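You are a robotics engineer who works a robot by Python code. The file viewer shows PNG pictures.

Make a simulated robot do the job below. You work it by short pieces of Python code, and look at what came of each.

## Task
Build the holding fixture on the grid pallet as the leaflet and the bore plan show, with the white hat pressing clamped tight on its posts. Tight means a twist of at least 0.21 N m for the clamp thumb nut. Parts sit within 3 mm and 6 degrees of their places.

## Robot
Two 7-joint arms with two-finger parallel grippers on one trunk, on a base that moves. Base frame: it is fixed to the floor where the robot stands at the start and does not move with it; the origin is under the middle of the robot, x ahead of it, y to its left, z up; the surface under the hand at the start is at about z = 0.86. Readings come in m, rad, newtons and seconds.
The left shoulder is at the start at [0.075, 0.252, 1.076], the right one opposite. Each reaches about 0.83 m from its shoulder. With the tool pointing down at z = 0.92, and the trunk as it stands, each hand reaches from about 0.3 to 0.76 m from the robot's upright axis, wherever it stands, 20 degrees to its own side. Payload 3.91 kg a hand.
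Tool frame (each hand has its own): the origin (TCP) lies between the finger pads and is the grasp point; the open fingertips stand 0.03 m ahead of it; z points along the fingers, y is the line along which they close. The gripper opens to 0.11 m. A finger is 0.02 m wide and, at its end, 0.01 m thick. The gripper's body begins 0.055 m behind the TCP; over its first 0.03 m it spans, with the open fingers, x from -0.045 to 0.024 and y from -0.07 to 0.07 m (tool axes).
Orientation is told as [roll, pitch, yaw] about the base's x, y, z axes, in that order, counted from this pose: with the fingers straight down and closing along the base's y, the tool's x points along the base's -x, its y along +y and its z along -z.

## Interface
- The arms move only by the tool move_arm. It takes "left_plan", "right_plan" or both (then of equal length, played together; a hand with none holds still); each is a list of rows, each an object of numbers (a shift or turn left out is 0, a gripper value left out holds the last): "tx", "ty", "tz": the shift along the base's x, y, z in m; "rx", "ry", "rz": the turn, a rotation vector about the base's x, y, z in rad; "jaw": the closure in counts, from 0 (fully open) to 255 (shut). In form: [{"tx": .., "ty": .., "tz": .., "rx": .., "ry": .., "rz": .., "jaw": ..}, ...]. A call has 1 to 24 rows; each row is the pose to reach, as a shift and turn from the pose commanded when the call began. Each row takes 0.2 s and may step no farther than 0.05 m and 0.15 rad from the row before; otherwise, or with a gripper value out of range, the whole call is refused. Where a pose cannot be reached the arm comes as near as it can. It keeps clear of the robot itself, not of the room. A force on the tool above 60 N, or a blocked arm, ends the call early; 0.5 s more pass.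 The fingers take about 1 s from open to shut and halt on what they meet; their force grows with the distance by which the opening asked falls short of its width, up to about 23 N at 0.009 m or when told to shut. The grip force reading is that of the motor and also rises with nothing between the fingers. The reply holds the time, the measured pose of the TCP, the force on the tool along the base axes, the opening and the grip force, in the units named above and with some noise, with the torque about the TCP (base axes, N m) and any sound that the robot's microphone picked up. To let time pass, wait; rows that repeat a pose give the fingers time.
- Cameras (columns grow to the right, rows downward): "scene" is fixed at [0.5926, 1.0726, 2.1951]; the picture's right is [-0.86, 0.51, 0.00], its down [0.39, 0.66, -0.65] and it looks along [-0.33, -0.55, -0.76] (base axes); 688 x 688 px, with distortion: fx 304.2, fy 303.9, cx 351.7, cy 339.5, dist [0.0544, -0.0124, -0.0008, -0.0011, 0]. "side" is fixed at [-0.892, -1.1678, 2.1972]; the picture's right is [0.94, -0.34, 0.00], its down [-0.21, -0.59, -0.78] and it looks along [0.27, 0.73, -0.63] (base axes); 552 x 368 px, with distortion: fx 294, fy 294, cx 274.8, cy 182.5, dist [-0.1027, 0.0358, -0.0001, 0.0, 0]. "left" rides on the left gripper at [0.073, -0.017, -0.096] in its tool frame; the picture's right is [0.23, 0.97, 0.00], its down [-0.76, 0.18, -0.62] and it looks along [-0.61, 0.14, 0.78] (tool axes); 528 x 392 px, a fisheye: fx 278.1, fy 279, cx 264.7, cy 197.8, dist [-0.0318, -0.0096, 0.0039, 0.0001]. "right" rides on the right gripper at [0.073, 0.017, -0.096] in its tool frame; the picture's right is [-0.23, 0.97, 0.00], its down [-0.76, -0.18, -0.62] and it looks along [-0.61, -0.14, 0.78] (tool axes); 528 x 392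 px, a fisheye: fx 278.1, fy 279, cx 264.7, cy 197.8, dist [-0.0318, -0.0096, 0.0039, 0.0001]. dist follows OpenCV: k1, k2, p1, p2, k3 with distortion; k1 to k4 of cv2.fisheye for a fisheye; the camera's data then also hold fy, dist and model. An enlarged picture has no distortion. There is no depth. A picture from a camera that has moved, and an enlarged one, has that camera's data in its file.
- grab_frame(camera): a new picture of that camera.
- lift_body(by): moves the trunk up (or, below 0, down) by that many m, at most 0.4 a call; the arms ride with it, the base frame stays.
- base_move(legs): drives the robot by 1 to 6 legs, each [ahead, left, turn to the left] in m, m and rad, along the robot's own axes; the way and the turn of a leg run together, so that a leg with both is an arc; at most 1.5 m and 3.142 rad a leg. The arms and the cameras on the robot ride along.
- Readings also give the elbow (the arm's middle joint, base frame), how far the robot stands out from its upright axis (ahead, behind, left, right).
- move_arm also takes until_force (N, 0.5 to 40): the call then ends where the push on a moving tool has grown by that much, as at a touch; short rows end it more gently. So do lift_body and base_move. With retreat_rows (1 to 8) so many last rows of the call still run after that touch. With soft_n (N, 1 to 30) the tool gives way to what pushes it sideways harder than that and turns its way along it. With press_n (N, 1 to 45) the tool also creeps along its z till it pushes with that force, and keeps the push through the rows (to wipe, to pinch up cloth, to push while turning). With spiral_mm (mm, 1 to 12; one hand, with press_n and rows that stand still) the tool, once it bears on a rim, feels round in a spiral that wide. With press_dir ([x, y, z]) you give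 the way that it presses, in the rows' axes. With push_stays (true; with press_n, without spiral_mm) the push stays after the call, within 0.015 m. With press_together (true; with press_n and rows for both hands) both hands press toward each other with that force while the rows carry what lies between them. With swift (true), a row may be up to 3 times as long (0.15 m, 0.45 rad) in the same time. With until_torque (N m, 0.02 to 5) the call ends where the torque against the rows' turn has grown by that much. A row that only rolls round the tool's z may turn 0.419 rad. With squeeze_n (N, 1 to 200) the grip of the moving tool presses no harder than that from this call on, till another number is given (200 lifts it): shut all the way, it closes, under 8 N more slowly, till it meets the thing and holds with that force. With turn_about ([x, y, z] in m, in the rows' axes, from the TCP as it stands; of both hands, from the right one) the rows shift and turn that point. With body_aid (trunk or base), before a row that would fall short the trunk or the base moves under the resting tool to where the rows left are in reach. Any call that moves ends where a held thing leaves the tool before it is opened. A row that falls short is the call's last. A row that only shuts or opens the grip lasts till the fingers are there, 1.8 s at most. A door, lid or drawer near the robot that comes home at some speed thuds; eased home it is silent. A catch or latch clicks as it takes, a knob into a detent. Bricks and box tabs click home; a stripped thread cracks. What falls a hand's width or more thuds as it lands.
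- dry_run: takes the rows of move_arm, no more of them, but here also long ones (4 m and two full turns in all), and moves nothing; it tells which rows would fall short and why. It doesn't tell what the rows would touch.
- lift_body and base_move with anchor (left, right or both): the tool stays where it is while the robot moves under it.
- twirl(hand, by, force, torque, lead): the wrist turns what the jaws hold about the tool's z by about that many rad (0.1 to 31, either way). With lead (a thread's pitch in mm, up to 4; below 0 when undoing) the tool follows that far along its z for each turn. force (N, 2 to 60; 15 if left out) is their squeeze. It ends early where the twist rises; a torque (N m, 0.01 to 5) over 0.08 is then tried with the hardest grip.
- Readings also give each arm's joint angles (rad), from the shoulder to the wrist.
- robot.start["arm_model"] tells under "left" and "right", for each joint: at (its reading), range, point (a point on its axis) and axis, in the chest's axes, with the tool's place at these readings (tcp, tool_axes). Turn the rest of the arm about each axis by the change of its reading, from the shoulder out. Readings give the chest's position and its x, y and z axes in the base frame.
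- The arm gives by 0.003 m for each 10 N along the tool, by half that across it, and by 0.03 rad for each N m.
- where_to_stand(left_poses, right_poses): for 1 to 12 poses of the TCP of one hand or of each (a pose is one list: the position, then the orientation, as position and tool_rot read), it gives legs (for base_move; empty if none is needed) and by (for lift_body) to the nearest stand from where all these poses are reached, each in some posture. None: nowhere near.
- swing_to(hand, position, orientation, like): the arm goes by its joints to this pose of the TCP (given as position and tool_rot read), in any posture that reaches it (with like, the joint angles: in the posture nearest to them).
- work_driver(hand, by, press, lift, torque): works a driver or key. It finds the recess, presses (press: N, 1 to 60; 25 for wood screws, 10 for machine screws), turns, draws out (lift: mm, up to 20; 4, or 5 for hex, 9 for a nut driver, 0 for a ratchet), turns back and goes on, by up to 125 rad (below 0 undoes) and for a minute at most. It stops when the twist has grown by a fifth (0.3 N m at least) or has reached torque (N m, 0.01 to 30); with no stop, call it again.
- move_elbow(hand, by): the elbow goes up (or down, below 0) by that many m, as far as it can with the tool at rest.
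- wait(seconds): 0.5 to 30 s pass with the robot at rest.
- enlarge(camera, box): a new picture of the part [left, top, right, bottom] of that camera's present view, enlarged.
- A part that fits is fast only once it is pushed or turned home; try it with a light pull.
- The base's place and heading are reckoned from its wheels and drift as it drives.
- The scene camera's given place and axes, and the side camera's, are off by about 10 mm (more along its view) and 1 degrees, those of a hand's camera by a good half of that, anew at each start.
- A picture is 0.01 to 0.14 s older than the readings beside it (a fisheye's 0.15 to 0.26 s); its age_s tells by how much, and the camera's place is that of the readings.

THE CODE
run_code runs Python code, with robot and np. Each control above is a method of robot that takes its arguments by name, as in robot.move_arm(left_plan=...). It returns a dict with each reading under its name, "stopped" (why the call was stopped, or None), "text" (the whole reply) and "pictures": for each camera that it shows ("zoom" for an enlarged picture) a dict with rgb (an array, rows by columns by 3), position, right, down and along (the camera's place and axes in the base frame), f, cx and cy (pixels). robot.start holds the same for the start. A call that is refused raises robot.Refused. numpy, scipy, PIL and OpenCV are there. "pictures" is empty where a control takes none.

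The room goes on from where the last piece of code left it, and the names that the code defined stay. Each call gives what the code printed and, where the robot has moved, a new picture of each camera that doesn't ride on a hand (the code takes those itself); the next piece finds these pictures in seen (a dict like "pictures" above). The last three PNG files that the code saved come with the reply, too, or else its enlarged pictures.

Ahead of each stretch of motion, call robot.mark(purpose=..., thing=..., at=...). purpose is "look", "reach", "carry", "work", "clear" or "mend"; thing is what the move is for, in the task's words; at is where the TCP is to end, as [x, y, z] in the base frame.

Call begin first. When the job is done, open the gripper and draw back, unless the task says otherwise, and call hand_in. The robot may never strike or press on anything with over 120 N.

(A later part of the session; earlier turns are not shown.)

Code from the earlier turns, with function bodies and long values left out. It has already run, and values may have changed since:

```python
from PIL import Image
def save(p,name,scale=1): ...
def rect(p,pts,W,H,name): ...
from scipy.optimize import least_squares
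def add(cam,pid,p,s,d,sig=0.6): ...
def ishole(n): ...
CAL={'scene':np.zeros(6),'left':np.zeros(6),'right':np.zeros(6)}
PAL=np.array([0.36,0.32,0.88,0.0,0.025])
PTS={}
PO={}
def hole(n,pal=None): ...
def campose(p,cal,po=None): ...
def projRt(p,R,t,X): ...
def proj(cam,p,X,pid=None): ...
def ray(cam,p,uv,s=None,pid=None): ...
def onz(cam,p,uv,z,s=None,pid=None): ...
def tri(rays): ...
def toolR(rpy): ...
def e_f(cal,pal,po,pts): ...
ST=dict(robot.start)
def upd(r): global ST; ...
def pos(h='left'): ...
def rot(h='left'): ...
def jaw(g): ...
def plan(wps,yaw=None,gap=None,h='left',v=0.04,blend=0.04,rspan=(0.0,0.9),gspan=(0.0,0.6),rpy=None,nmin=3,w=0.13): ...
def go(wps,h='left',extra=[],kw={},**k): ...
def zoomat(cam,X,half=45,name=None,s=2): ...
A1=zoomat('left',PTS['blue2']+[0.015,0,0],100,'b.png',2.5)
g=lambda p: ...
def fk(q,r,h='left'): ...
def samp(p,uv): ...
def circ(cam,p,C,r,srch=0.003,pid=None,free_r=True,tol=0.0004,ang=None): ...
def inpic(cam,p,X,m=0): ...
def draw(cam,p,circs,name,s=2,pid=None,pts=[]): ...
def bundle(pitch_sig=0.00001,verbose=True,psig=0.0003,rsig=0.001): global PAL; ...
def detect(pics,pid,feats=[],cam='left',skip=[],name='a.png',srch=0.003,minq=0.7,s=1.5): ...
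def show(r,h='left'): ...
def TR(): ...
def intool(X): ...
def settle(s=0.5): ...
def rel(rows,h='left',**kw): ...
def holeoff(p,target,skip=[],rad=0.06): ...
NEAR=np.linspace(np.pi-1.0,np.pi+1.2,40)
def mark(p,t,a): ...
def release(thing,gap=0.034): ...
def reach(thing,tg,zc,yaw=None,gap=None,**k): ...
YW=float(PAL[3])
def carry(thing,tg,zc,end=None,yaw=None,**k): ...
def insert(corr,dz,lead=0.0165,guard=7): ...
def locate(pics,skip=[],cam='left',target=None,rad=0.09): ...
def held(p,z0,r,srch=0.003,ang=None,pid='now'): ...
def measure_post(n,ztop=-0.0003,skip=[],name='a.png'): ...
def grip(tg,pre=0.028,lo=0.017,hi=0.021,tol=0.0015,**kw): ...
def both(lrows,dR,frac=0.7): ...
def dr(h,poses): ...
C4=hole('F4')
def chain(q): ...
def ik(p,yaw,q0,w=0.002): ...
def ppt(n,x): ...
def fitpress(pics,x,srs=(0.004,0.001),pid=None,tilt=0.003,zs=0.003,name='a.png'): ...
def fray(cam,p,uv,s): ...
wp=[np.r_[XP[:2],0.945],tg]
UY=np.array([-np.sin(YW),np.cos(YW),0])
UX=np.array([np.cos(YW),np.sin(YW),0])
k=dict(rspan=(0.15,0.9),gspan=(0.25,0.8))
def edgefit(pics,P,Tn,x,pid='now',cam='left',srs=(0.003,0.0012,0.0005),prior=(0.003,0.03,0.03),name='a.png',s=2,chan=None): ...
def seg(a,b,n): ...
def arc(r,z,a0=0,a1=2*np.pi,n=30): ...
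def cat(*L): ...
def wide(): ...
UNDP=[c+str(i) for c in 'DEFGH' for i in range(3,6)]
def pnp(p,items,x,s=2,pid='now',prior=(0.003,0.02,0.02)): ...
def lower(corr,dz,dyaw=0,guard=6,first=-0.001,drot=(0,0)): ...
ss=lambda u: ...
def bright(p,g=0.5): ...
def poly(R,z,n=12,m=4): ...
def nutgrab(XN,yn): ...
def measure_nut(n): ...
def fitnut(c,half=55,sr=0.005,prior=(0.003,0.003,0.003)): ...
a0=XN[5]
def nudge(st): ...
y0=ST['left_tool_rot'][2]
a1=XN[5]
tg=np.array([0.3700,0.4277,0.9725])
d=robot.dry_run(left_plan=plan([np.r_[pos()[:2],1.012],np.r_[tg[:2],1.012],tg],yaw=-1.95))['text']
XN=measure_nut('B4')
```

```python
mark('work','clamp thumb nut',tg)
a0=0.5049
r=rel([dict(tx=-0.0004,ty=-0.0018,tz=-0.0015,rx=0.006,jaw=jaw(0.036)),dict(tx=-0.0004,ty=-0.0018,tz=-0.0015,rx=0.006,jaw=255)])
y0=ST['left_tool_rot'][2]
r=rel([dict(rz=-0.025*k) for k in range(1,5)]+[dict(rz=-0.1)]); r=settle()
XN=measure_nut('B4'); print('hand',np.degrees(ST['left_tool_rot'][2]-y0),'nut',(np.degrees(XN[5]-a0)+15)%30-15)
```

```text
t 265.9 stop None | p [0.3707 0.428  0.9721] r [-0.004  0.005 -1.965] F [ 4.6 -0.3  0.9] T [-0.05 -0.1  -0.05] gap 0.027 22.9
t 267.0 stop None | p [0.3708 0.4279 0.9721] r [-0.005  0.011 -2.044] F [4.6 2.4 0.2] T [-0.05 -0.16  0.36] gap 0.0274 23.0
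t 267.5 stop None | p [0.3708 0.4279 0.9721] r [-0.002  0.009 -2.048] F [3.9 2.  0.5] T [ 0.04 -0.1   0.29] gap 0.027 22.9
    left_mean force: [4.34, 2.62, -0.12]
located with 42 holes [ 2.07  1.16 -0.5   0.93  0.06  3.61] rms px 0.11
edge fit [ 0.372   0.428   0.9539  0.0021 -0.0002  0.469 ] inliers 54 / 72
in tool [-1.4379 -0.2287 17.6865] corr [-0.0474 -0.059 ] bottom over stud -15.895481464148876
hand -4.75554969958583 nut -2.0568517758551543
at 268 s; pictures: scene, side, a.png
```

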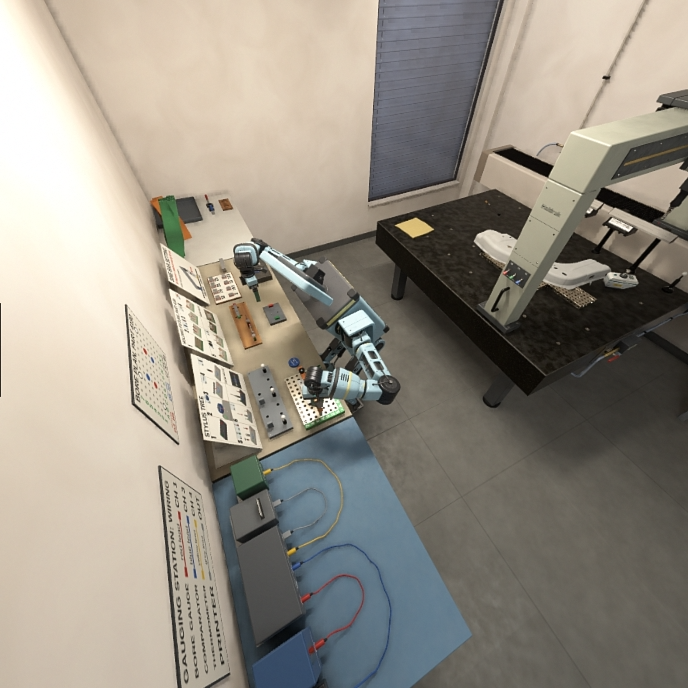

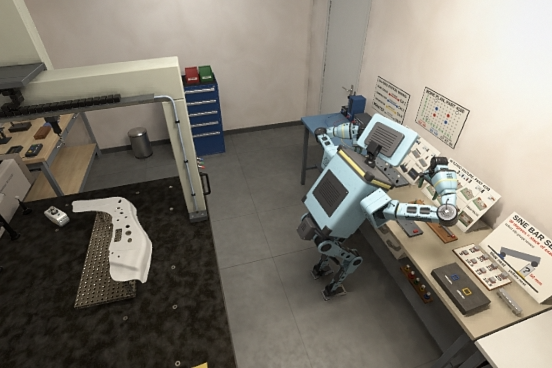

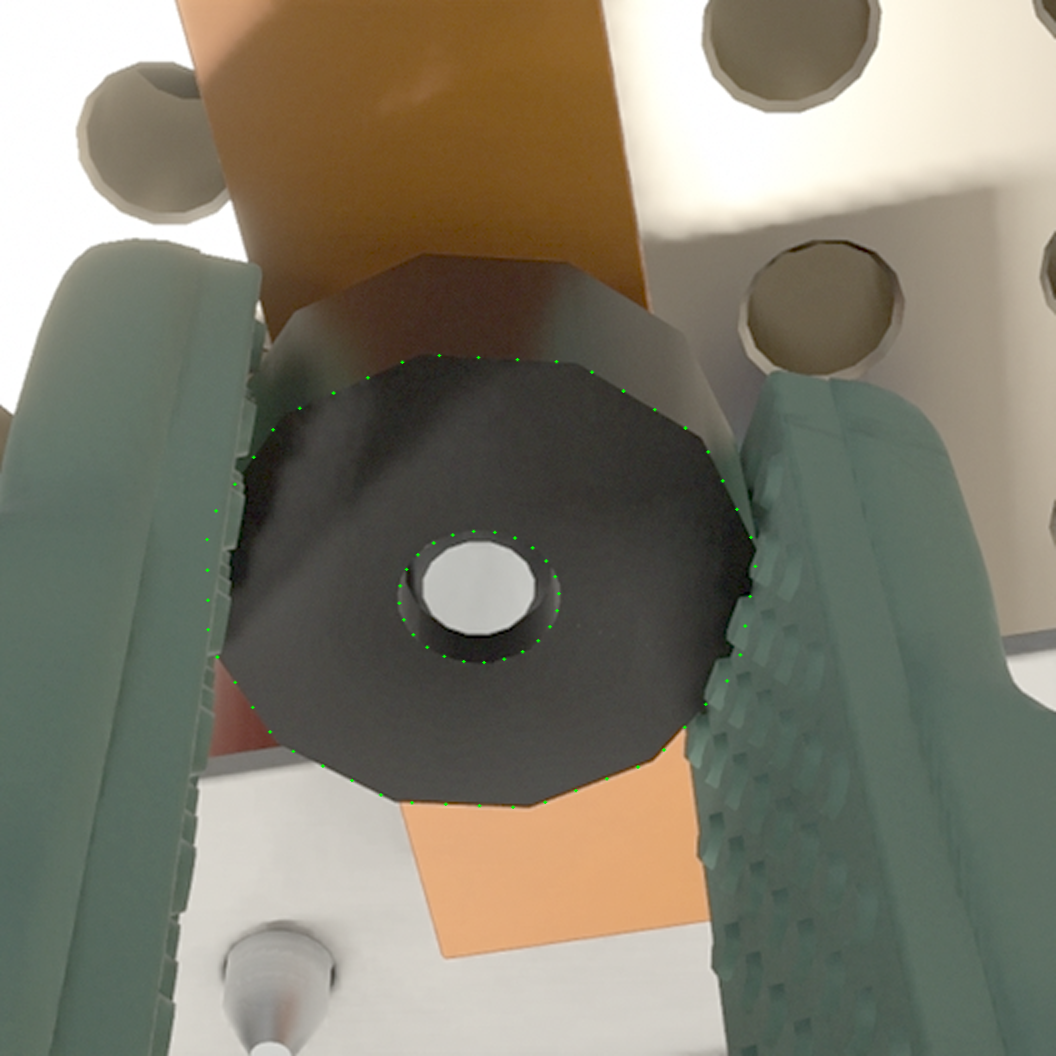

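```python
t,d1=ray('left',A1,(1103,737),2.5,'l1'); _,d2=ray('left',A1,(1308,737),2.5,'l1'); _,d3=ray('left',A1,(1215,640),2.5,'l1'); _,d4=ray('left',A1,(1195,835),2.5,'l1')
B=PTS['ball3']
for d in(d1,d2,d3,d4): print('ball r',np.linalg.norm(np.cross(B-t,d))*1000)
zr=B[2]-0.0566
ob=circ('left',A1,np.r_[B[:2],zr],0.009,0.002,pid='l1',ang=np.linspace(np.pi-0.7,np.pi+1.9,40),tol=0.001); print(ob)
im=draw('left',bright(A1),[(np.r_[B[:2],zr+h],r_) for h,r_ in((0,0.009),(0.022,0.009),(0.03,0.003))],None,6,pid='l1'); Image.fromarray(im[950:2100,2250:]).save('a.png')
p=zoomat('scene',PTS['ball2']+[0,0,-0.02],42)
draw('scene',p,[(PTS[n],0.009) for n in('ball1','ball2','ball3')],'b.png',1.5); 
```

```text
ball r 9.600883999986628
ball r 9.24882466701981
ball r 9.375804579802656
ball r 9.492339168294313
(array([0.5309, 0.4036, 0.879 ]), np.float64(0.00884650089300161), np.float64(0.975))
at 268 s; pictures: a.png, b.png
```

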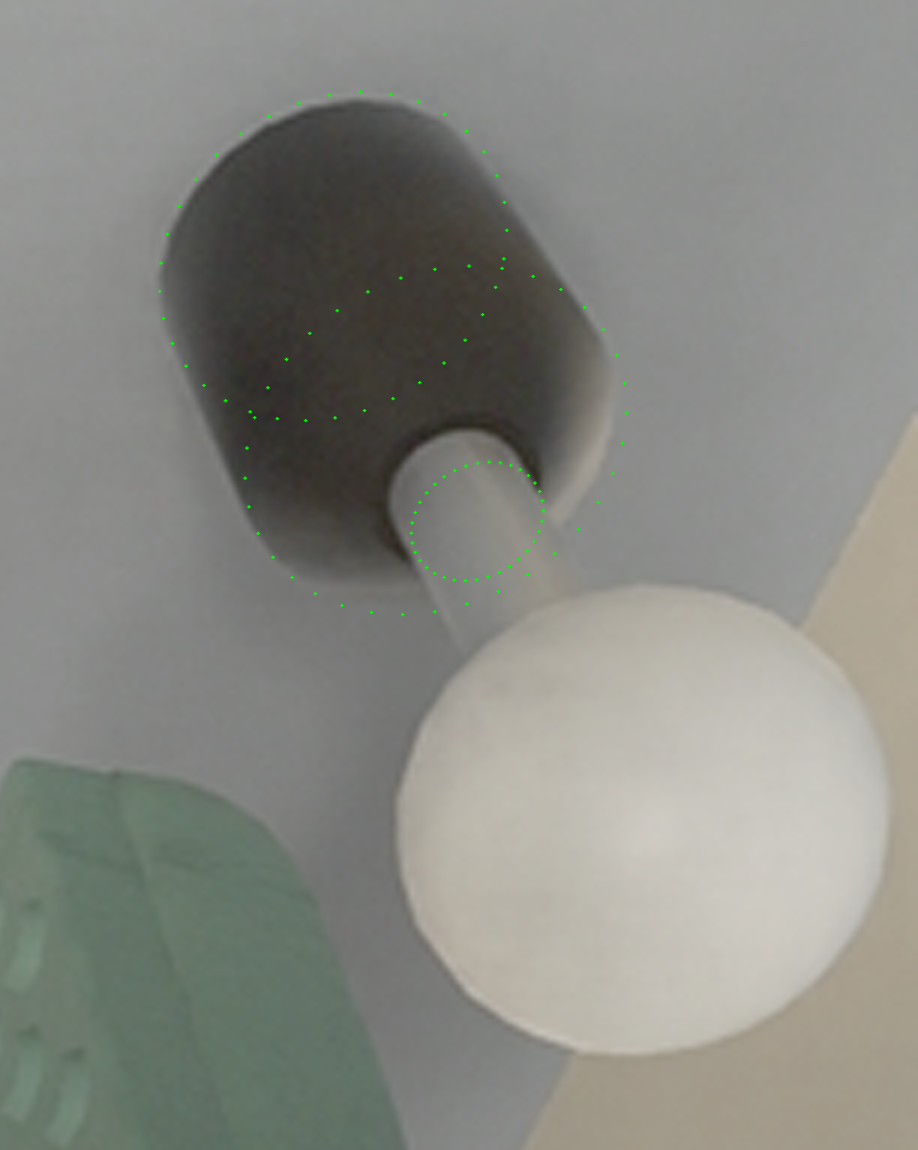

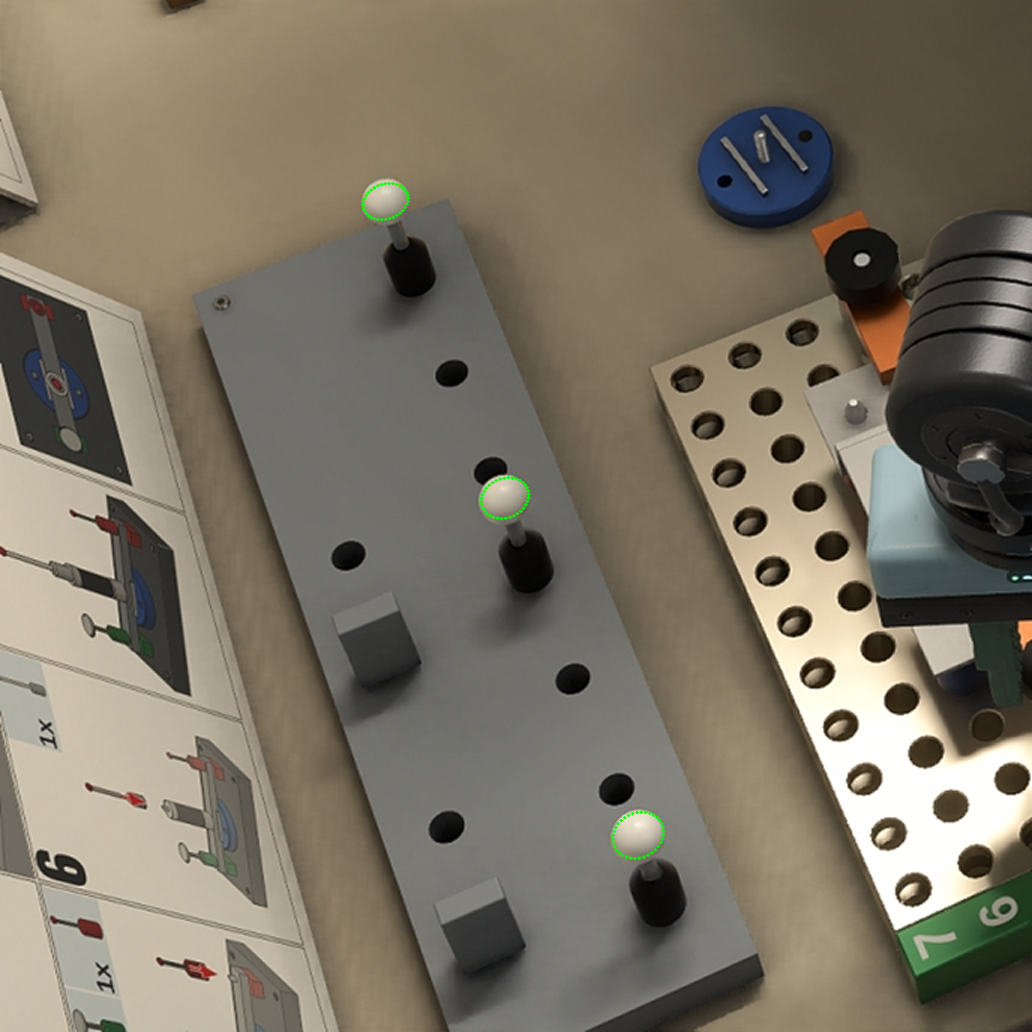

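```python
release('clamp thumb nut',0.044)
B=PTS['ball1']; tg=np.r_[B[:2],0.917]
mark('reach','tooling ball',tg)
r=go([np.r_[pos()[:2],1.025],np.r_[tg[:2],1.025],np.r_[tg[:2],0.985]],yaw=YW,gap=0.038,gspan=(0.3,0.7),blend=[0.022,0.03],rspan=(0.06,0.97),w=0.145); print(r['left_joint angles'],r['left_elbow'])
assert not r['stopped'] and r['left_elbow'][2]>1.11 and np.abs(pos()-tg)[:2].max()<0.004
r=go([tg],yaw=YW,v=0.025); settle(); print(ST['left_elbow'])
def sphere(p,C,R=0.00948,sr=0.004,pid='now'):
    Rc,t=campose(p,CAL['left'],PO.get(pid)); C=np.array(C,float); a=np.linspace(0,2*np.pi,72,endpoint=False)
    def basis(C):
        w=(C-t)/np.linalg.norm(C-t); u=np.cross(w,[0,0,1.]); u/=np.linalg.norm(u); v=np.cross(w,u); return u,v,np.cos(a)[:,None]*u+np.sin(a)[:,None]*v,R/np.sqrt(1-(R/np.linalg.norm(C-t))**2)
    u,v,D,Re=basis(C); g=np.arange(-sr,sr,0.0002); G=(g[:,None,None]*u+g[None,:,None]*v).reshape(-1,3); Q=C+G[:,None]
    sc=np.nansum(np.clip((samp(p,projRt(p,Rc,t,Q+D*(Re-.0005)))-samp(p,projRt(p,Rc,t,Q+D*(Re+.0005)))).sum(-1),-30,90),1); C=C+G[sc.argmax()]
    for it in range(2):
        u,v,D,Re=basis(C); rr=Re+np.linspace(-.0008,.0008,41); X=C+D[:,None]*rr[None,:,None]; I=samp(p,projRt(p,Rc,t,X)); gr=np.nan_to_num(np.linalg.norm(I[:,4:]-I[:,:-4],axis=-1))
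        E=X[np.arange(len(a)),gr.argmax(1)+2][gr.max(1)>4]-t; E/=np.linalg.norm(E,axis=1)[:,None]
        s=least_squares(lambda c:(np.linalg.norm(np.cross(c-t,E),axis=1)-R)/0.00007,C,loss='cauchy',x_scale=1e-4); C=s.x
    return C,(np.abs(s.fun)<2).sum()/len(a),C+basis(C)[2][::3]*basis(C)[3]
def seeball(c0,name='a.png'):
    p=zoomat('left',c0-[0,0,0.022],85)
    c,q,ring=sphere(p,c0); ob=circ('left',p,c-[0,0,0.0566],0.00893,0.003,free_r=False,ang=NEAR,pid='now')
    print('ball',c,round(q,2),'base',ob[0],round(ob[2],2)); draw('left',p,[ob[:2]],name,1.6,pid='now',pts=ring); return c,ob[0]
PO['now']=np.zeros(6)
c,b=seeball(B); print(intool(c),intool(b))
```

```text
t 268.5 stop None | p [0.3708 0.428  0.9721] r [-0.002  0.009 -2.048] F [0.3 0.  0. ] T [0.01 0.01 0.  ] gap 0.0447 0.1
    left_mean force: [0.08, 0.11, 0.1]
t 272.5 stop None | p [0.5078 0.093  0.9847] r [-0.008 -0.005 -0.083] F [-0.1  0.   0.4] T [-0.01  0.    0.  ] gap 0.0382 0.0
[2.313, 0.459, -1.513, 1.686, 1.756, -1.682, 1.162] [0.3823, 0.3729, 1.13]
t 273.8 stop None | p [0.5115 0.0888 0.9166] r [ 0.001 -0.006 -0.066] F [ 0.5  0.  -0.2] T [0.03 0.   0.  ] gap 0.0382 0.2
t 274.3 stop None | p [0.5114 0.0889 0.9169] r [ 0.001 -0.006 -0.066] F [0.2 0.6 0.1] T [-0.01  0.   -0.02] gap 0.0382 0.1
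    left_mean force: [-0.12, 0.0, 0.07]
[0.3865, 0.3719, 1.0964]
ball [0.5127 0.0924 0.9357] 0.68 base [0.5127 0.0925 0.8791] 1.0
[-0.0012  0.0036 -0.0188] [-0.0008  0.0036  0.0378]
at 274 s; pictures: scene, side, a.png
```

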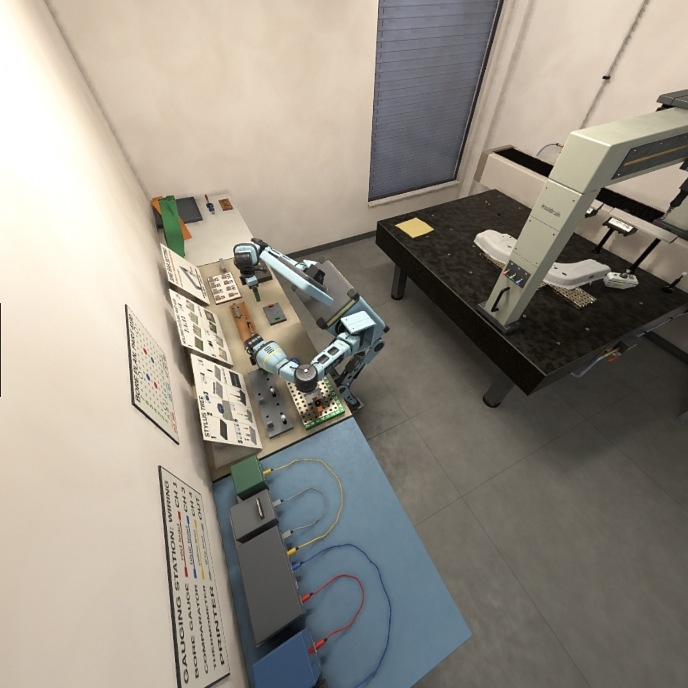

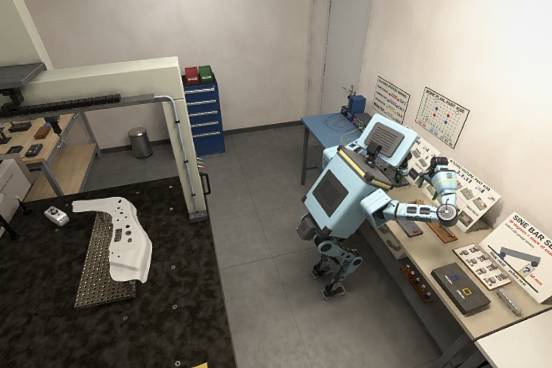

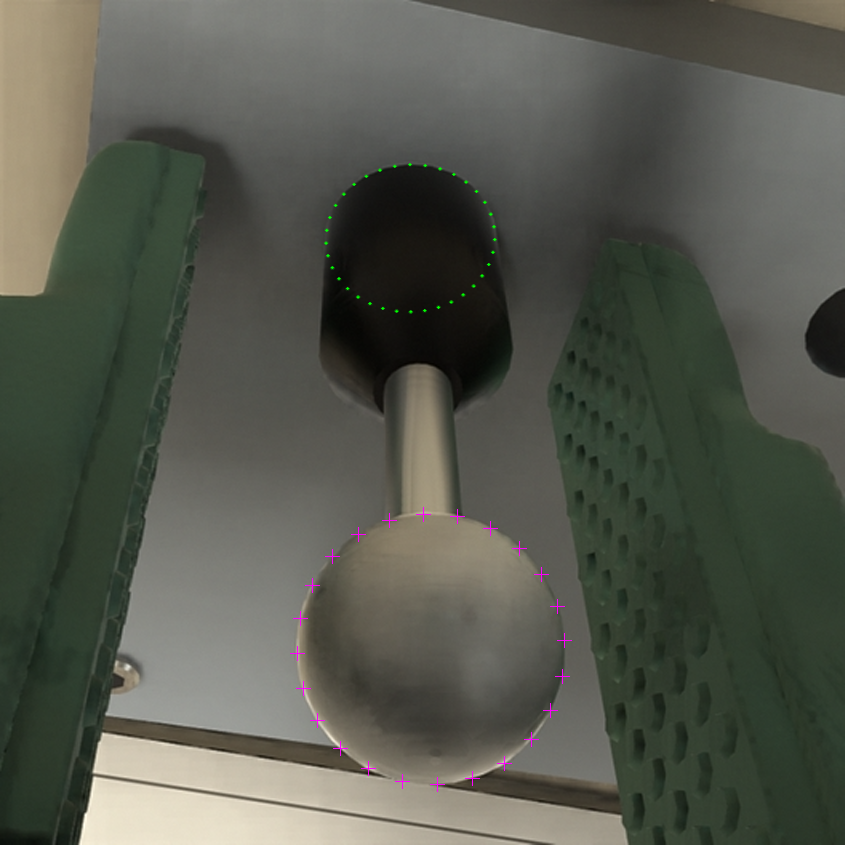

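```python
def ballgrip(c):
    q=intool(c); d=TR()@np.r_[q[:2]-[-0.0005,0.0005],0]; grip(pos()+d*0.9,pre=0.028,lo=0.015,hi=0.02,tol=0.0012)
def measure_ball(n,dzc):
    H=hole(n); WS=wide()+[zoomat('left',H,120)]; locate(WS,UNDP+['A4','C4','J4','L4',n])
    c,b=seeball(pos()+PO['now'][:3]+[0.0005,0.0005,dzc])
    tip=b[:2]+(b[:2]-c[:2])*0.2; corr=H[:2]-tip; dz=PAL[2]+0.0566-c[2]; print('corr',corr*1000,'dz',dz*1000,'lean',(c-b)[:2]/0.0566); return corr,dz
ballgrip(c); gz=pos()[2]; dzc=c[2]-gz; H=hole('K7')
r=carry('tooling ball',np.r_[H[:2],gz+0.028],0.978,end=np.r_[H[:2],gz+0.005],blend=[0.03,0.022]); print(ST['left_elbow'])
corr,dz=measure_ball('K7',dzc)
```

```text
t 275.0 stop None | p [0.511  0.0933 0.9176] r [ 0.001 -0.006 -0.066] F [-1.3 -1.7 -0.4] T [-0.07  0.   -0.04] gap 0.0177 22.7
t 277.4 stop None | p [0.4356 0.2233 0.9462] r [ 0.003 -0.001 -0.064] F [ 0.7  0.3 -0.7] T [ 0.03  0.02 -0.01] gap 0.0177 23.3
t 277.9 stop None | p [0.4356 0.2233 0.9463] r [ 0.003 -0.001 -0.064] F [-0.4 -0.9 -1.2] T [-0.03  0.   -0.03] gap 0.0177 22.8
    left_mean force: [-0.09, -0.21, -0.33]
err [ 1.7131 -0.2295  0.7   ]
[0.3006, 0.4989, 1.1061]
located with 19 holes [-1.08  0.45 -0.16 -0.21  0.84  1.28] rms px 0.1
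ball [0.4363 0.2245 0.9634] 0.72 base [0.4359 0.2244 0.9068] 0.98
corr [-1.9705 -0.8374] dz -23.01292703596747 lean [0.006  0.0015]
at 278 s; pictures: scene, side, a.png
```

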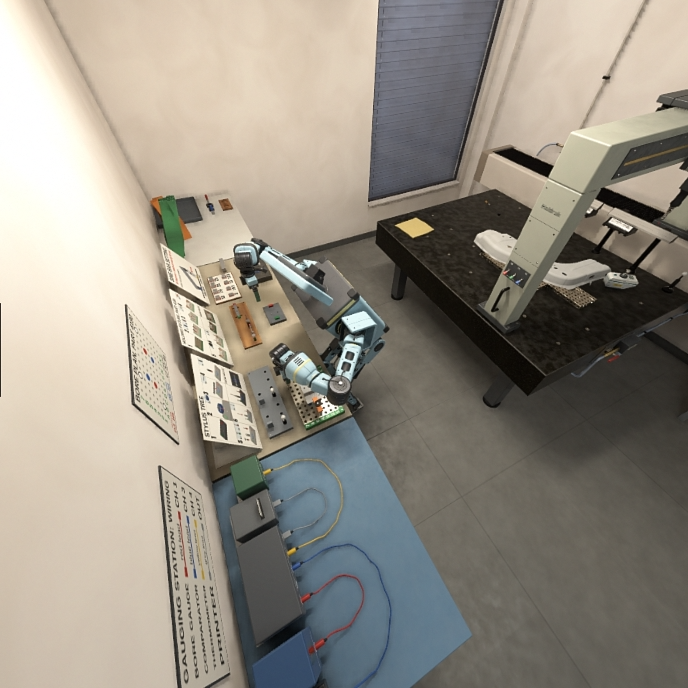

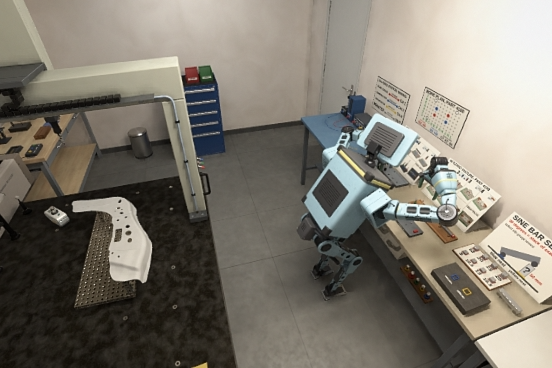

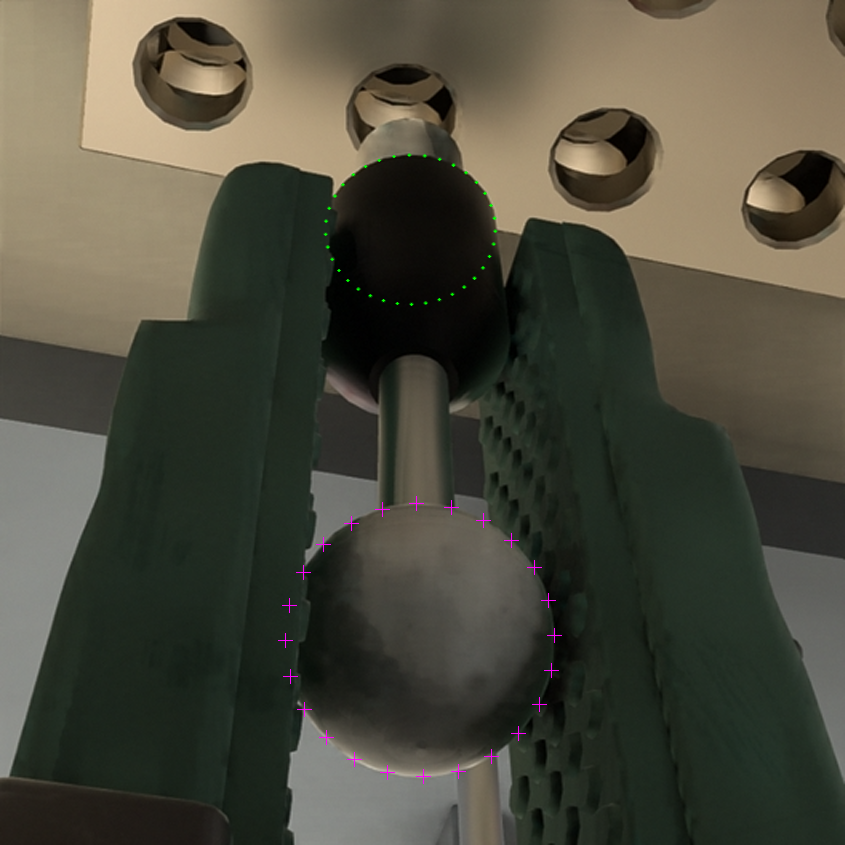

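```python
ok=insert(corr*[0.8,1],dz); print(ok)
assert ok
release('tooling ball',0.038)
B=PTS['ball2']; tg=np.r_[B[:2]+[0.001,0],0.918]
r=reach('tooling ball',tg,1.005,blend=0.02); settle(); print(ST['left_elbow'])
PO['now']=np.zeros(6)
c,b=seeball(B); print(intool(c),intool(b))
```

```text
t 279.5 stop None | p [0.4329 0.2223 0.9218] r [ 0.005 -0.003 -0.064] F [1.8 3.6 2.3] T [ 0.11 -0.08  0.  ] gap 0.0177 22.7
left over [-1.1236 -0.1626 -1.4871]
True
t 280.5 stop None | p [0.4334 0.2211 0.9222] r [ 0.008 -0.003 -0.065] F [-0.3  0.1  0.7] T [ 0.01  0.02 -0.02] gap 0.0379 0.1
    left_mean force: [0.1, 0.67, -0.03]
t 282.8 stop None | p [0.5227 0.2471 0.9199] r [-0.009  0.002 -0.064] F [1.  0.1 0.3] T [ 0.01  0.03 -0.03] gap 0.0379 0.0
err [ 1.4922 -0.814   1.9   ]
t 283.3 stop None | p [0.5229 0.2471 0.9195] r [-0.01   0.002 -0.064] F [ 0.7 -0.3  0.3] T [-0.01 -0.01  0.05] gap 0.0379 0.0
    left_mean force: [0.05, 0.17, -0.09]
[0.3204, 0.4803, 1.0883]
ball [0.5216 0.2488 0.9355] 0.72 base [0.5218 0.2488 0.8789] 0.95
[ 0.0014  0.0014 -0.016 ] [0.0011 0.002  0.0406]
at 283 s; pictures: scene, side, a.png
```

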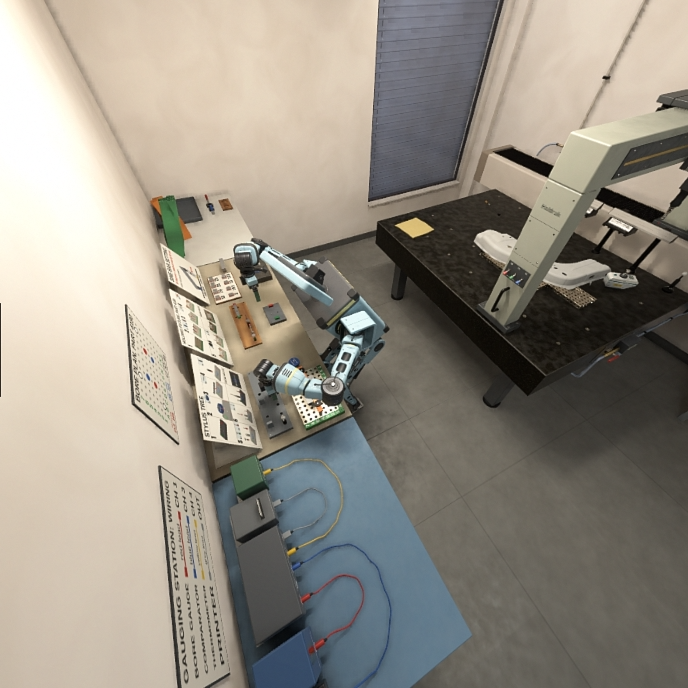

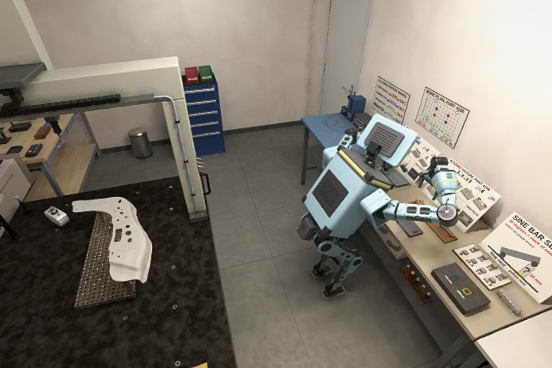

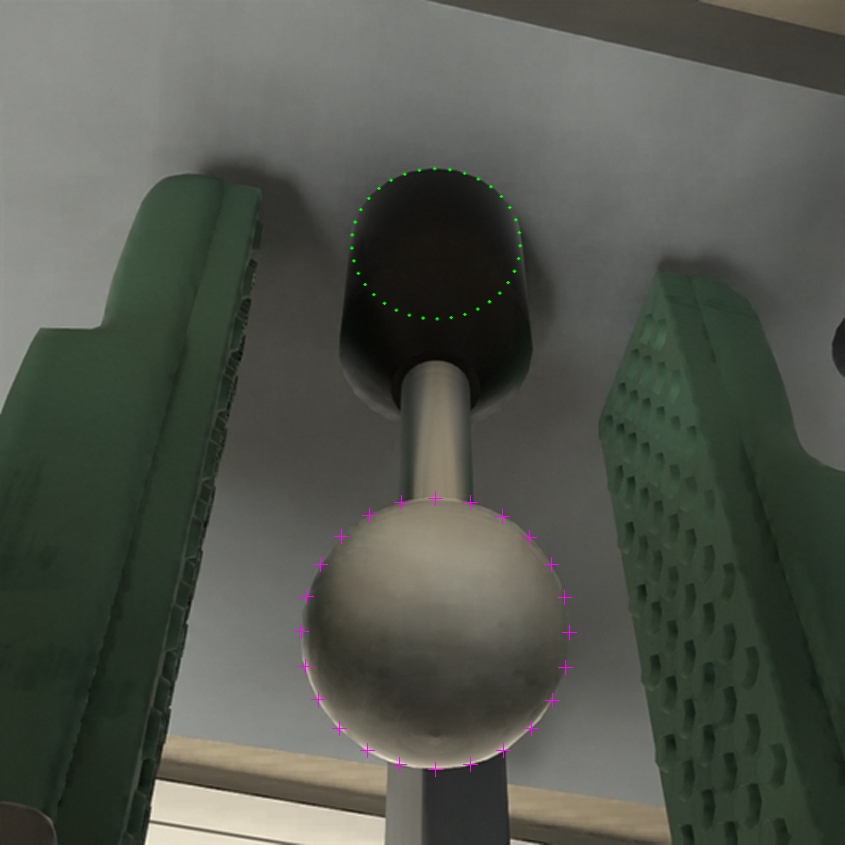

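```python
r=rel([dict(tx=-0.001,ty=0.0008,tz=-0.0015,rx=0.006,jaw=jaw(0.028)),dict(tx=-0.001,ty=0.0008,tz=-0.0015,rx=0.006,jaw=255)]); assert 0.015<r['left_finger_gap']<0.02
gz=pos()[2]; dzc=c[2]-gz; H=hole('C7')
r=carry('tooling ball',np.r_[H[:2],gz+0.028],0.978,end=np.r_[H[:2],gz+0.005],blend=[0.03,0.022]); print(ST['left_elbow'])
corr,dz=measure_ball('C7',dzc)
```

```text
t 283.9 stop None | p [0.5205 0.2486 0.9174] r [-0.007  0.011 -0.064] F [ 0.7 -1.8  0.9] T [-0.08  0.    0.04] gap 0.0177 23.0
t 286.3 stop None | p [0.4449 0.4    0.9433] r [ 0.003  0.    -0.065] F [-0.1 -0.4 -0.2] T [ 0.    0.03 -0.01] gap 0.0177 23.0
t 286.8 stop None | p [0.4449 0.4001 0.9434] r [ 0.003  0.    -0.065] F [ 0.6  0.2 -0.2] T [0.02 0.02 0.  ] gap 0.0177 22.7
    left_mean force: [-0.07, -0.12, -0.33]
err [-0.3299  1.9257 -2.    ]
[0.193, 0.5662, 1.0817]
located with 16 holes [-0.58  0.3  -0.    0.83 -0.41  0.45] rms px 0.06
ball [0.4454 0.4006 0.9605] 0.67 base [0.4463 0.4005 0.9039] 1.0
corr [-1.2908 -2.272 ] dz -20.13759795599601 lean [-0.0161  0.0026]
at 287 s; pictures: scene, side, a.png
```

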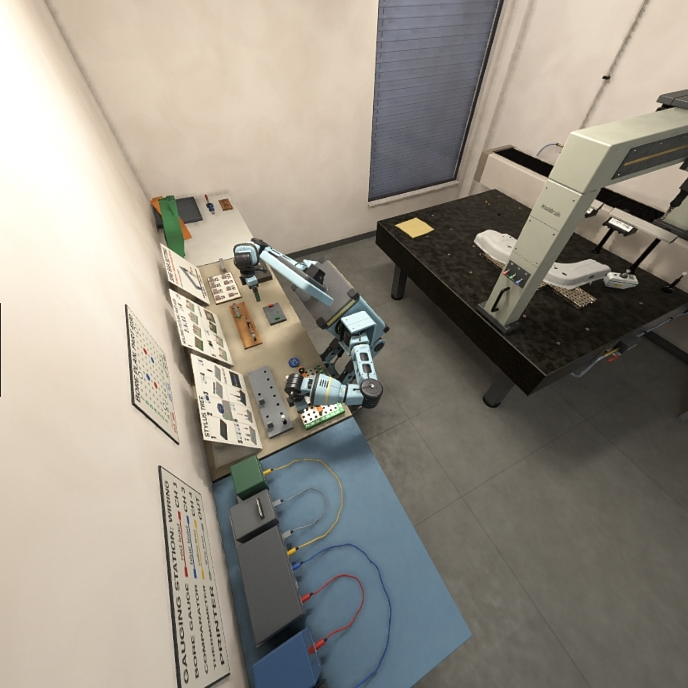

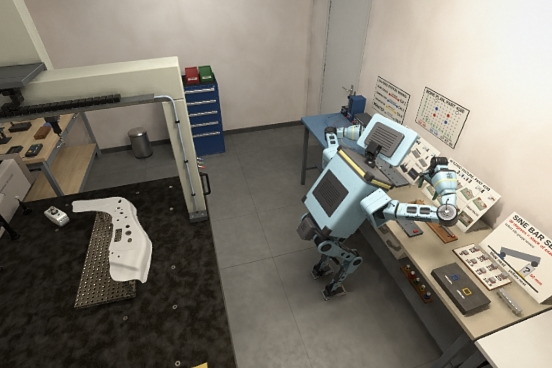

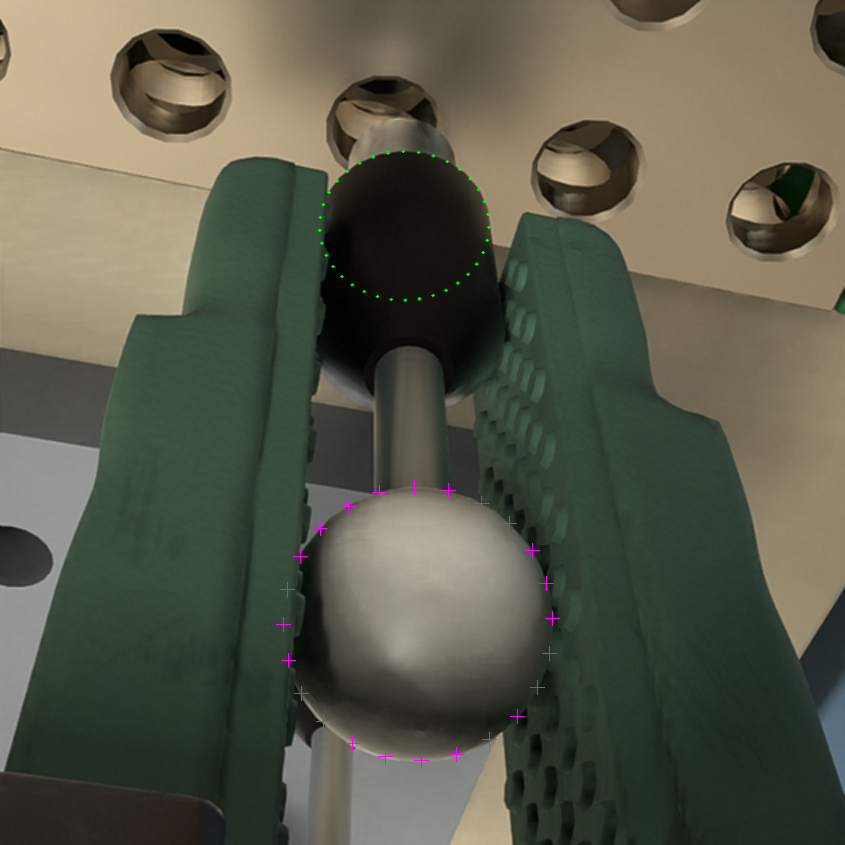

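```python
ok=lower([corr[0]+0.0007,corr[1]*0.85],dz,guard=7,first=-0.0015,drot=(0,0.011)); print(ok)
assert ok
release('tooling ball',0.038)
B=PTS['ball3']; tg=np.r_[B[:2]+[0.0,0.0005],0.917]
r=reach('tooling ball',tg,1.005,blend=0.02); settle(); print(ST['left_elbow'])
PO['now']=np.zeros(6)
c,b=seeball(B); print(intool(c),intool(b))
H=hole('B1')
print(robot.dry_run(left_plan=plan([np.r_[pos()[:2],1.03],np.r_[H[:2],1.03],np.r_[H[:2],0.92]],yaw=YW))['text'])
```

```text
t 288.4 stop None | p [0.4444 0.3966 0.9216] r [ 0.007  0.008 -0.063] F [1.1 2.4 2.9] T [0.1  0.   0.02] gap 0.0177 23.0
left over [ 0.0908 -1.5688 -1.6624]
True
t 289.0 stop None | p [0.446  0.3965 0.9211] r [ 0.001  0.01  -0.062] F [ 0.9 -0.7 -0.7] T [0.02 0.04 0.01] gap 0.0375 0.0
    left_mean force: [0.27, 1.11, 0.58]
t 291.2 stop None | p [0.5293 0.4059 0.9158] r [ 0.003 -0.001 -0.064] F [-0.2 -0.4  0.5] T [ 0.   -0.02  0.  ] gap 0.0375 0.0
err [-1.3378  1.8377 -1.2   ]
t 291.7 stop None | p [0.5293 0.4061 0.9159] r [ 0.001 -0.001 -0.064] F [-0.6  0.3  0. ] T [ 0.01  0.02 -0.01] gap 0.0375 0.0
    left_mean force: [-0.18, -0.24, 0.13]
[0.2499, 0.5387, 1.0856]
ball [0.5296 0.4032 0.938 ] 0.43 base [0.5306 0.4031 0.8814] 0.98
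[-0.0005 -0.0028 -0.0221] [-0.0015 -0.003   0.0345]
every row is in reach
at 292 s; pictures: scene, side, a.png
```

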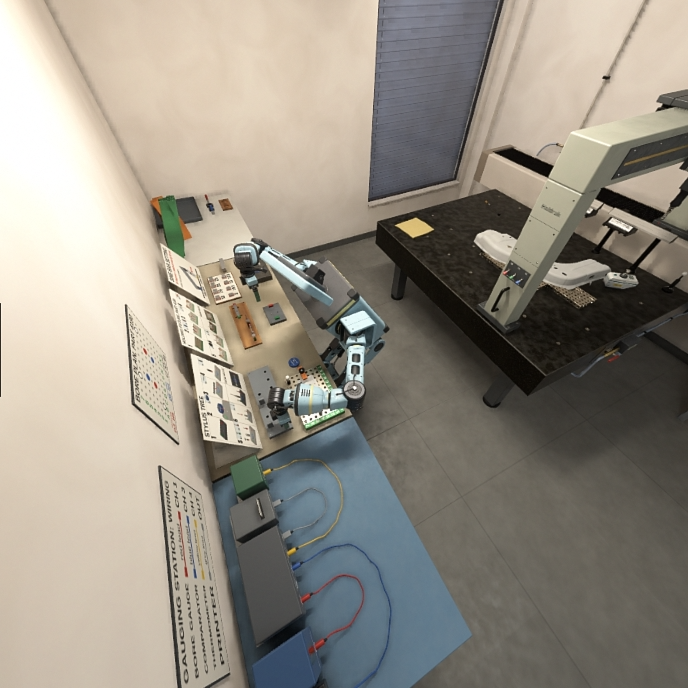

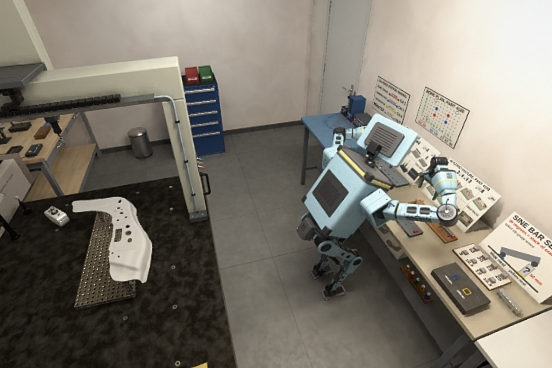

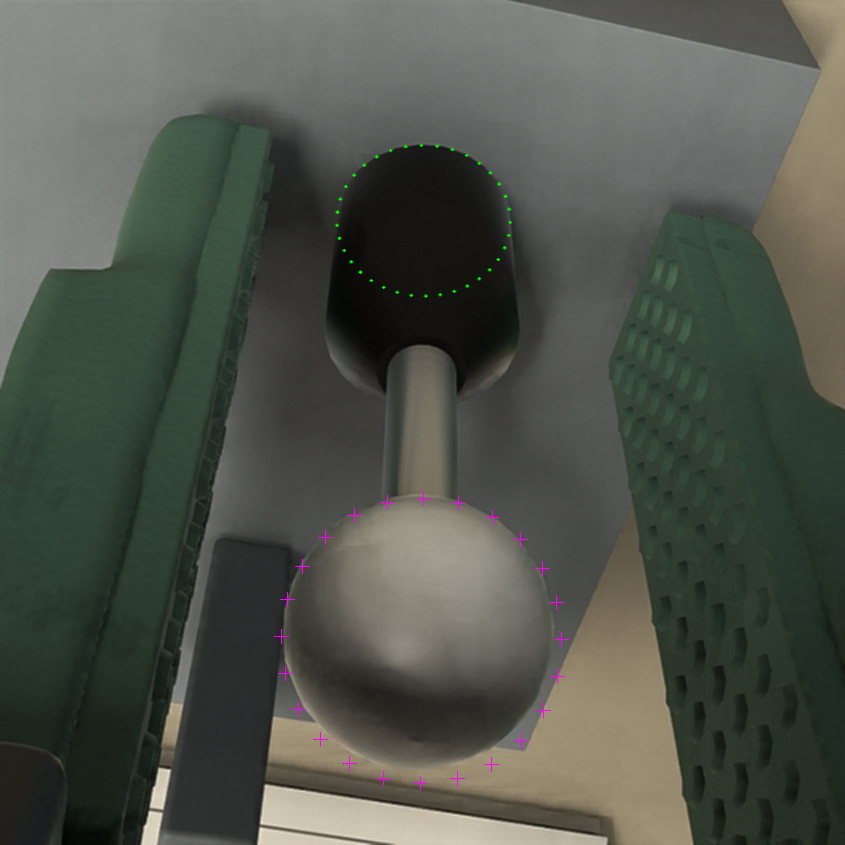

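```python
r=rel([dict(tx=0.0008,ty=-0.0028,tz=0.0005,jaw=jaw(0.028)),dict(tx=0.0008,ty=-0.0028,tz=0.0005,jaw=255)]); assert 0.015<r['left_finger_gap']<0.02
gz=pos()[2]; dzc=0.9352-gz; H=hole('B1')
r=carry('tooling ball',np.r_[H[:2],gz+0.029],1.032,end=np.r_[H[:2],gz+0.005],blend=[0.035,0.03],v=0.04); print(ST['left_elbow'],ST['left_joint angles'])
corr,dz=measure_ball('B1',dzc)
```

```text
t 292.3 stop None | p [0.529  0.4034 0.9167] r [ 0.001 -0.001 -0.064] F [-0.4  0.2 -0.7] T [-0.02  0.    0.02] gap 0.0177 22.7
t 295.3 stop None | p [0.2984 0.4337 0.9454] r [ 0.001 -0.003 -0.064] F [-0.2  0.4  0.7] T [ 0.01  0.   -0.02] gap 0.0177 23.1
t 295.8 stop None | p [0.2984 0.4338 0.9457] r [ 0.001 -0.001 -0.064] F [-0.4  0.1 -1.3] T [ 0.01 -0.02 -0.01] gap 0.0177 22.2
    left_mean force: [-0.03, -0.26, -0.2]
err [1.2451 0.9539 0.    ]
[0.0368, 0.5815, 1.0691] [2.265, 1.777, -1.443, 2.384, 1.744, -1.772, 0.56]
located with 16 holes [ 0.4   0.49 -1.67  1.7   0.32 -0.67] rms px 0.06
ball [0.2992 0.4339 0.9641] 0.71 base [0.2994 0.4339 0.9075] 0.98
corr [-2.2701 -1.0458] dz -23.743621940216066 lean [-0.0032  0.0008]
at 296 s; pictures: scene, side, a.png
```

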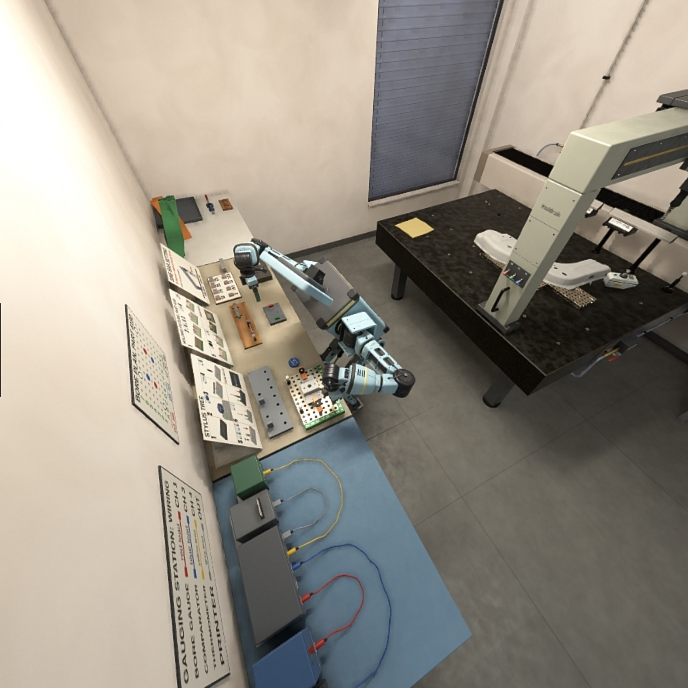

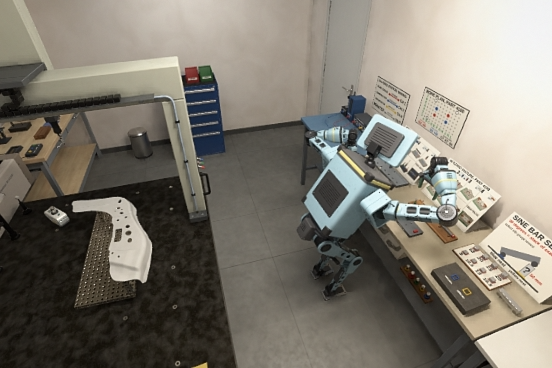

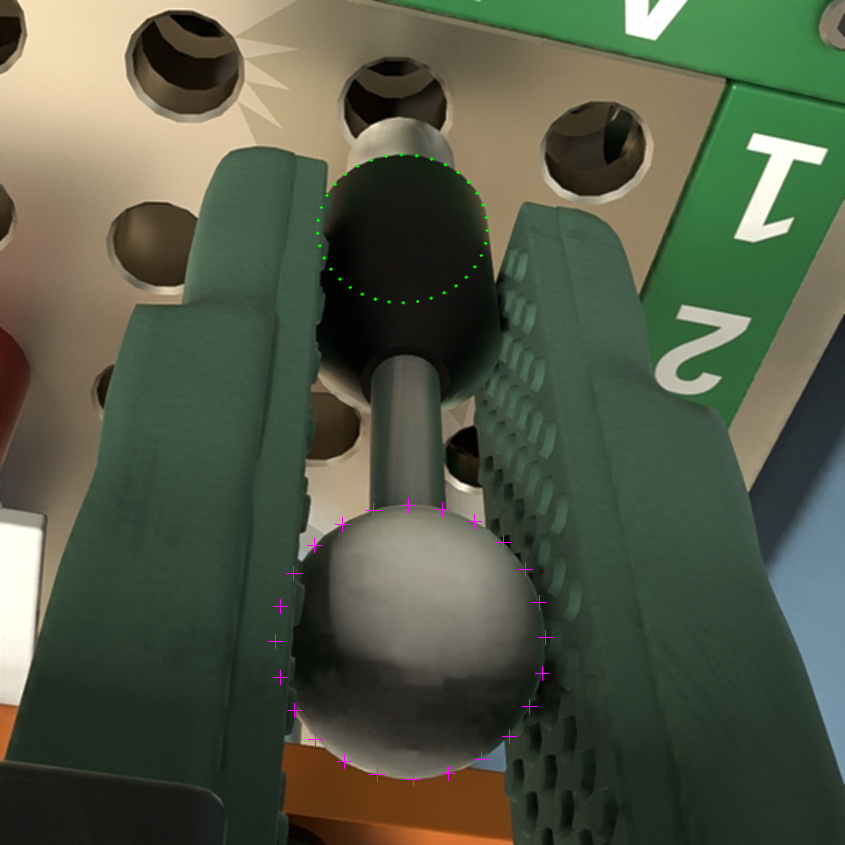

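```python
ok=insert(corr*0.85,dz); print(ok)
assert ok
fin=np.array([0.305,0.42,1.10]); wp=[np.r_[pos()[:2],1.03],fin]; k=dict(yaw=YW,gap=0.11,gspan=(0.45,0.95),v=0.035)
d=robot.dry_run(left_plan=plan(wp,**k))['text']; print(d); assert 'every row' in d
release('tooling ball',0.04)
mark('clear','tooling ball',fin)
r=go(wp,**k); settle()
V1=zoomat('left',C4+[0,0,0.03],130,'a.png',2.5)
V2=zoomat('scene',C4+[0,0,0.03],36)
draw('scene',V2,[],'b.png',2,pts=[hole(n)+[0,0,0.0566] for n in('C7','K7','B1')]+[hole(n)+[0,0,0.052] for n in('D3','H5')]+[C4+[0,0,0.068]]+[hole(n)+a*UX+b*s*UY+[0,0,0.053] for n,s in(('K4',1),('B4',-1)) for a in(-.011,.011) for b in(-.035,.042)])
p=robot.enlarge(camera='scene',box=[150,230,370,470])['pictures']['zoom']; save(p,'c.png',1.5)
```

```text
t 297.4 stop stopped in row 4 (left hand): the force on the tool changed by as much as was asked; the commanded pose now lies on the row's line, as far along as the tool got | p [0.2936 0.4305 0.9375] r [ 0.003 -0.003 -0.064] F [0.5 0.2 1.7] T [ 0.06 -0.02  0.02] gap 0.0177 23.3
    stopped in row 4 (left hand): the force on the tool changed by as much as was asked; the commanded pose now lies on the row's line, as far along as the tool got
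left over [-2.8704 -2.411  15.5436]
False
Traceback (most recent call last):
  File "code84", line 3, in <module>
    assert ok
           ^^
AssertionError
at 297 s; pictures: scene, side
```

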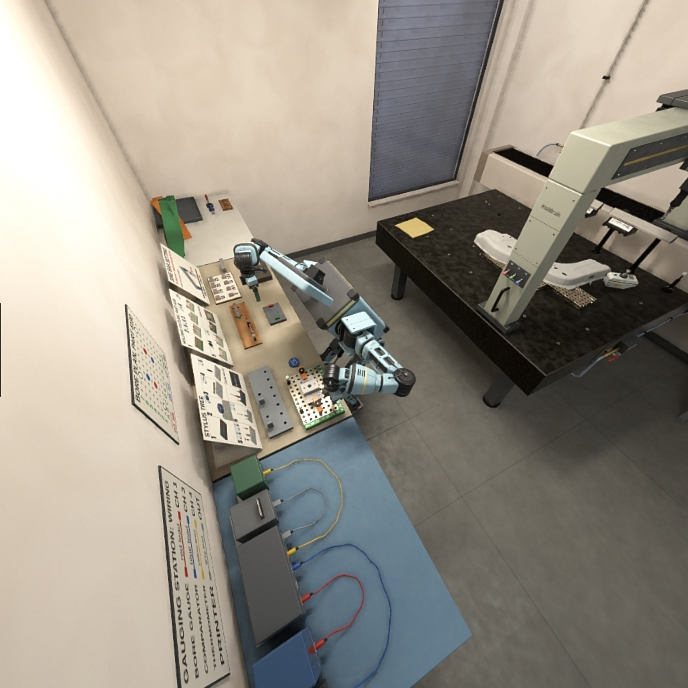

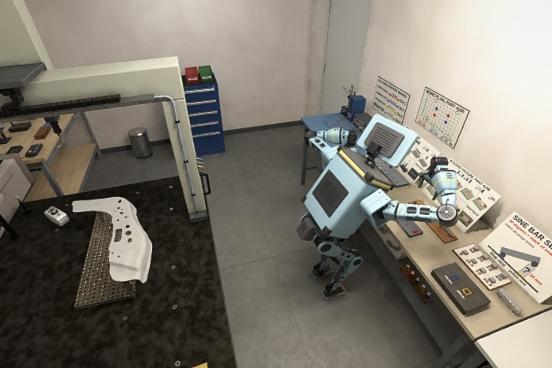

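```python
settle(); corr,dz=measure_ball('B1',dzc+0.001); print(ST['left_joint angles'])
```

```text
t 297.9 stop None | p [0.2937 0.4305 0.9375] r [ 0.001 -0.001 -0.064] F [ 0.5 -0.3  1.4] T [-0.04  0.03  0.01] gap 0.0177 23.1
    left_mean force: [-0.18, -0.61, 0.72]
located with 15 holes [-0.28 -0.35 -0.76  1.68  0.41  1.09] rms px 0.08
ball [0.2963 0.4316 0.9557] 0.68 base [0.2966 0.4317 0.8991] 0.92
corr [0.5128 1.1676] dz -15.276649281070975 lean [-0.0054 -0.0011]
[2.241, 1.789, -1.452, 2.403, 1.726, -1.745, 0.564]
at 298 s; pictures: scene, side, a.png
```

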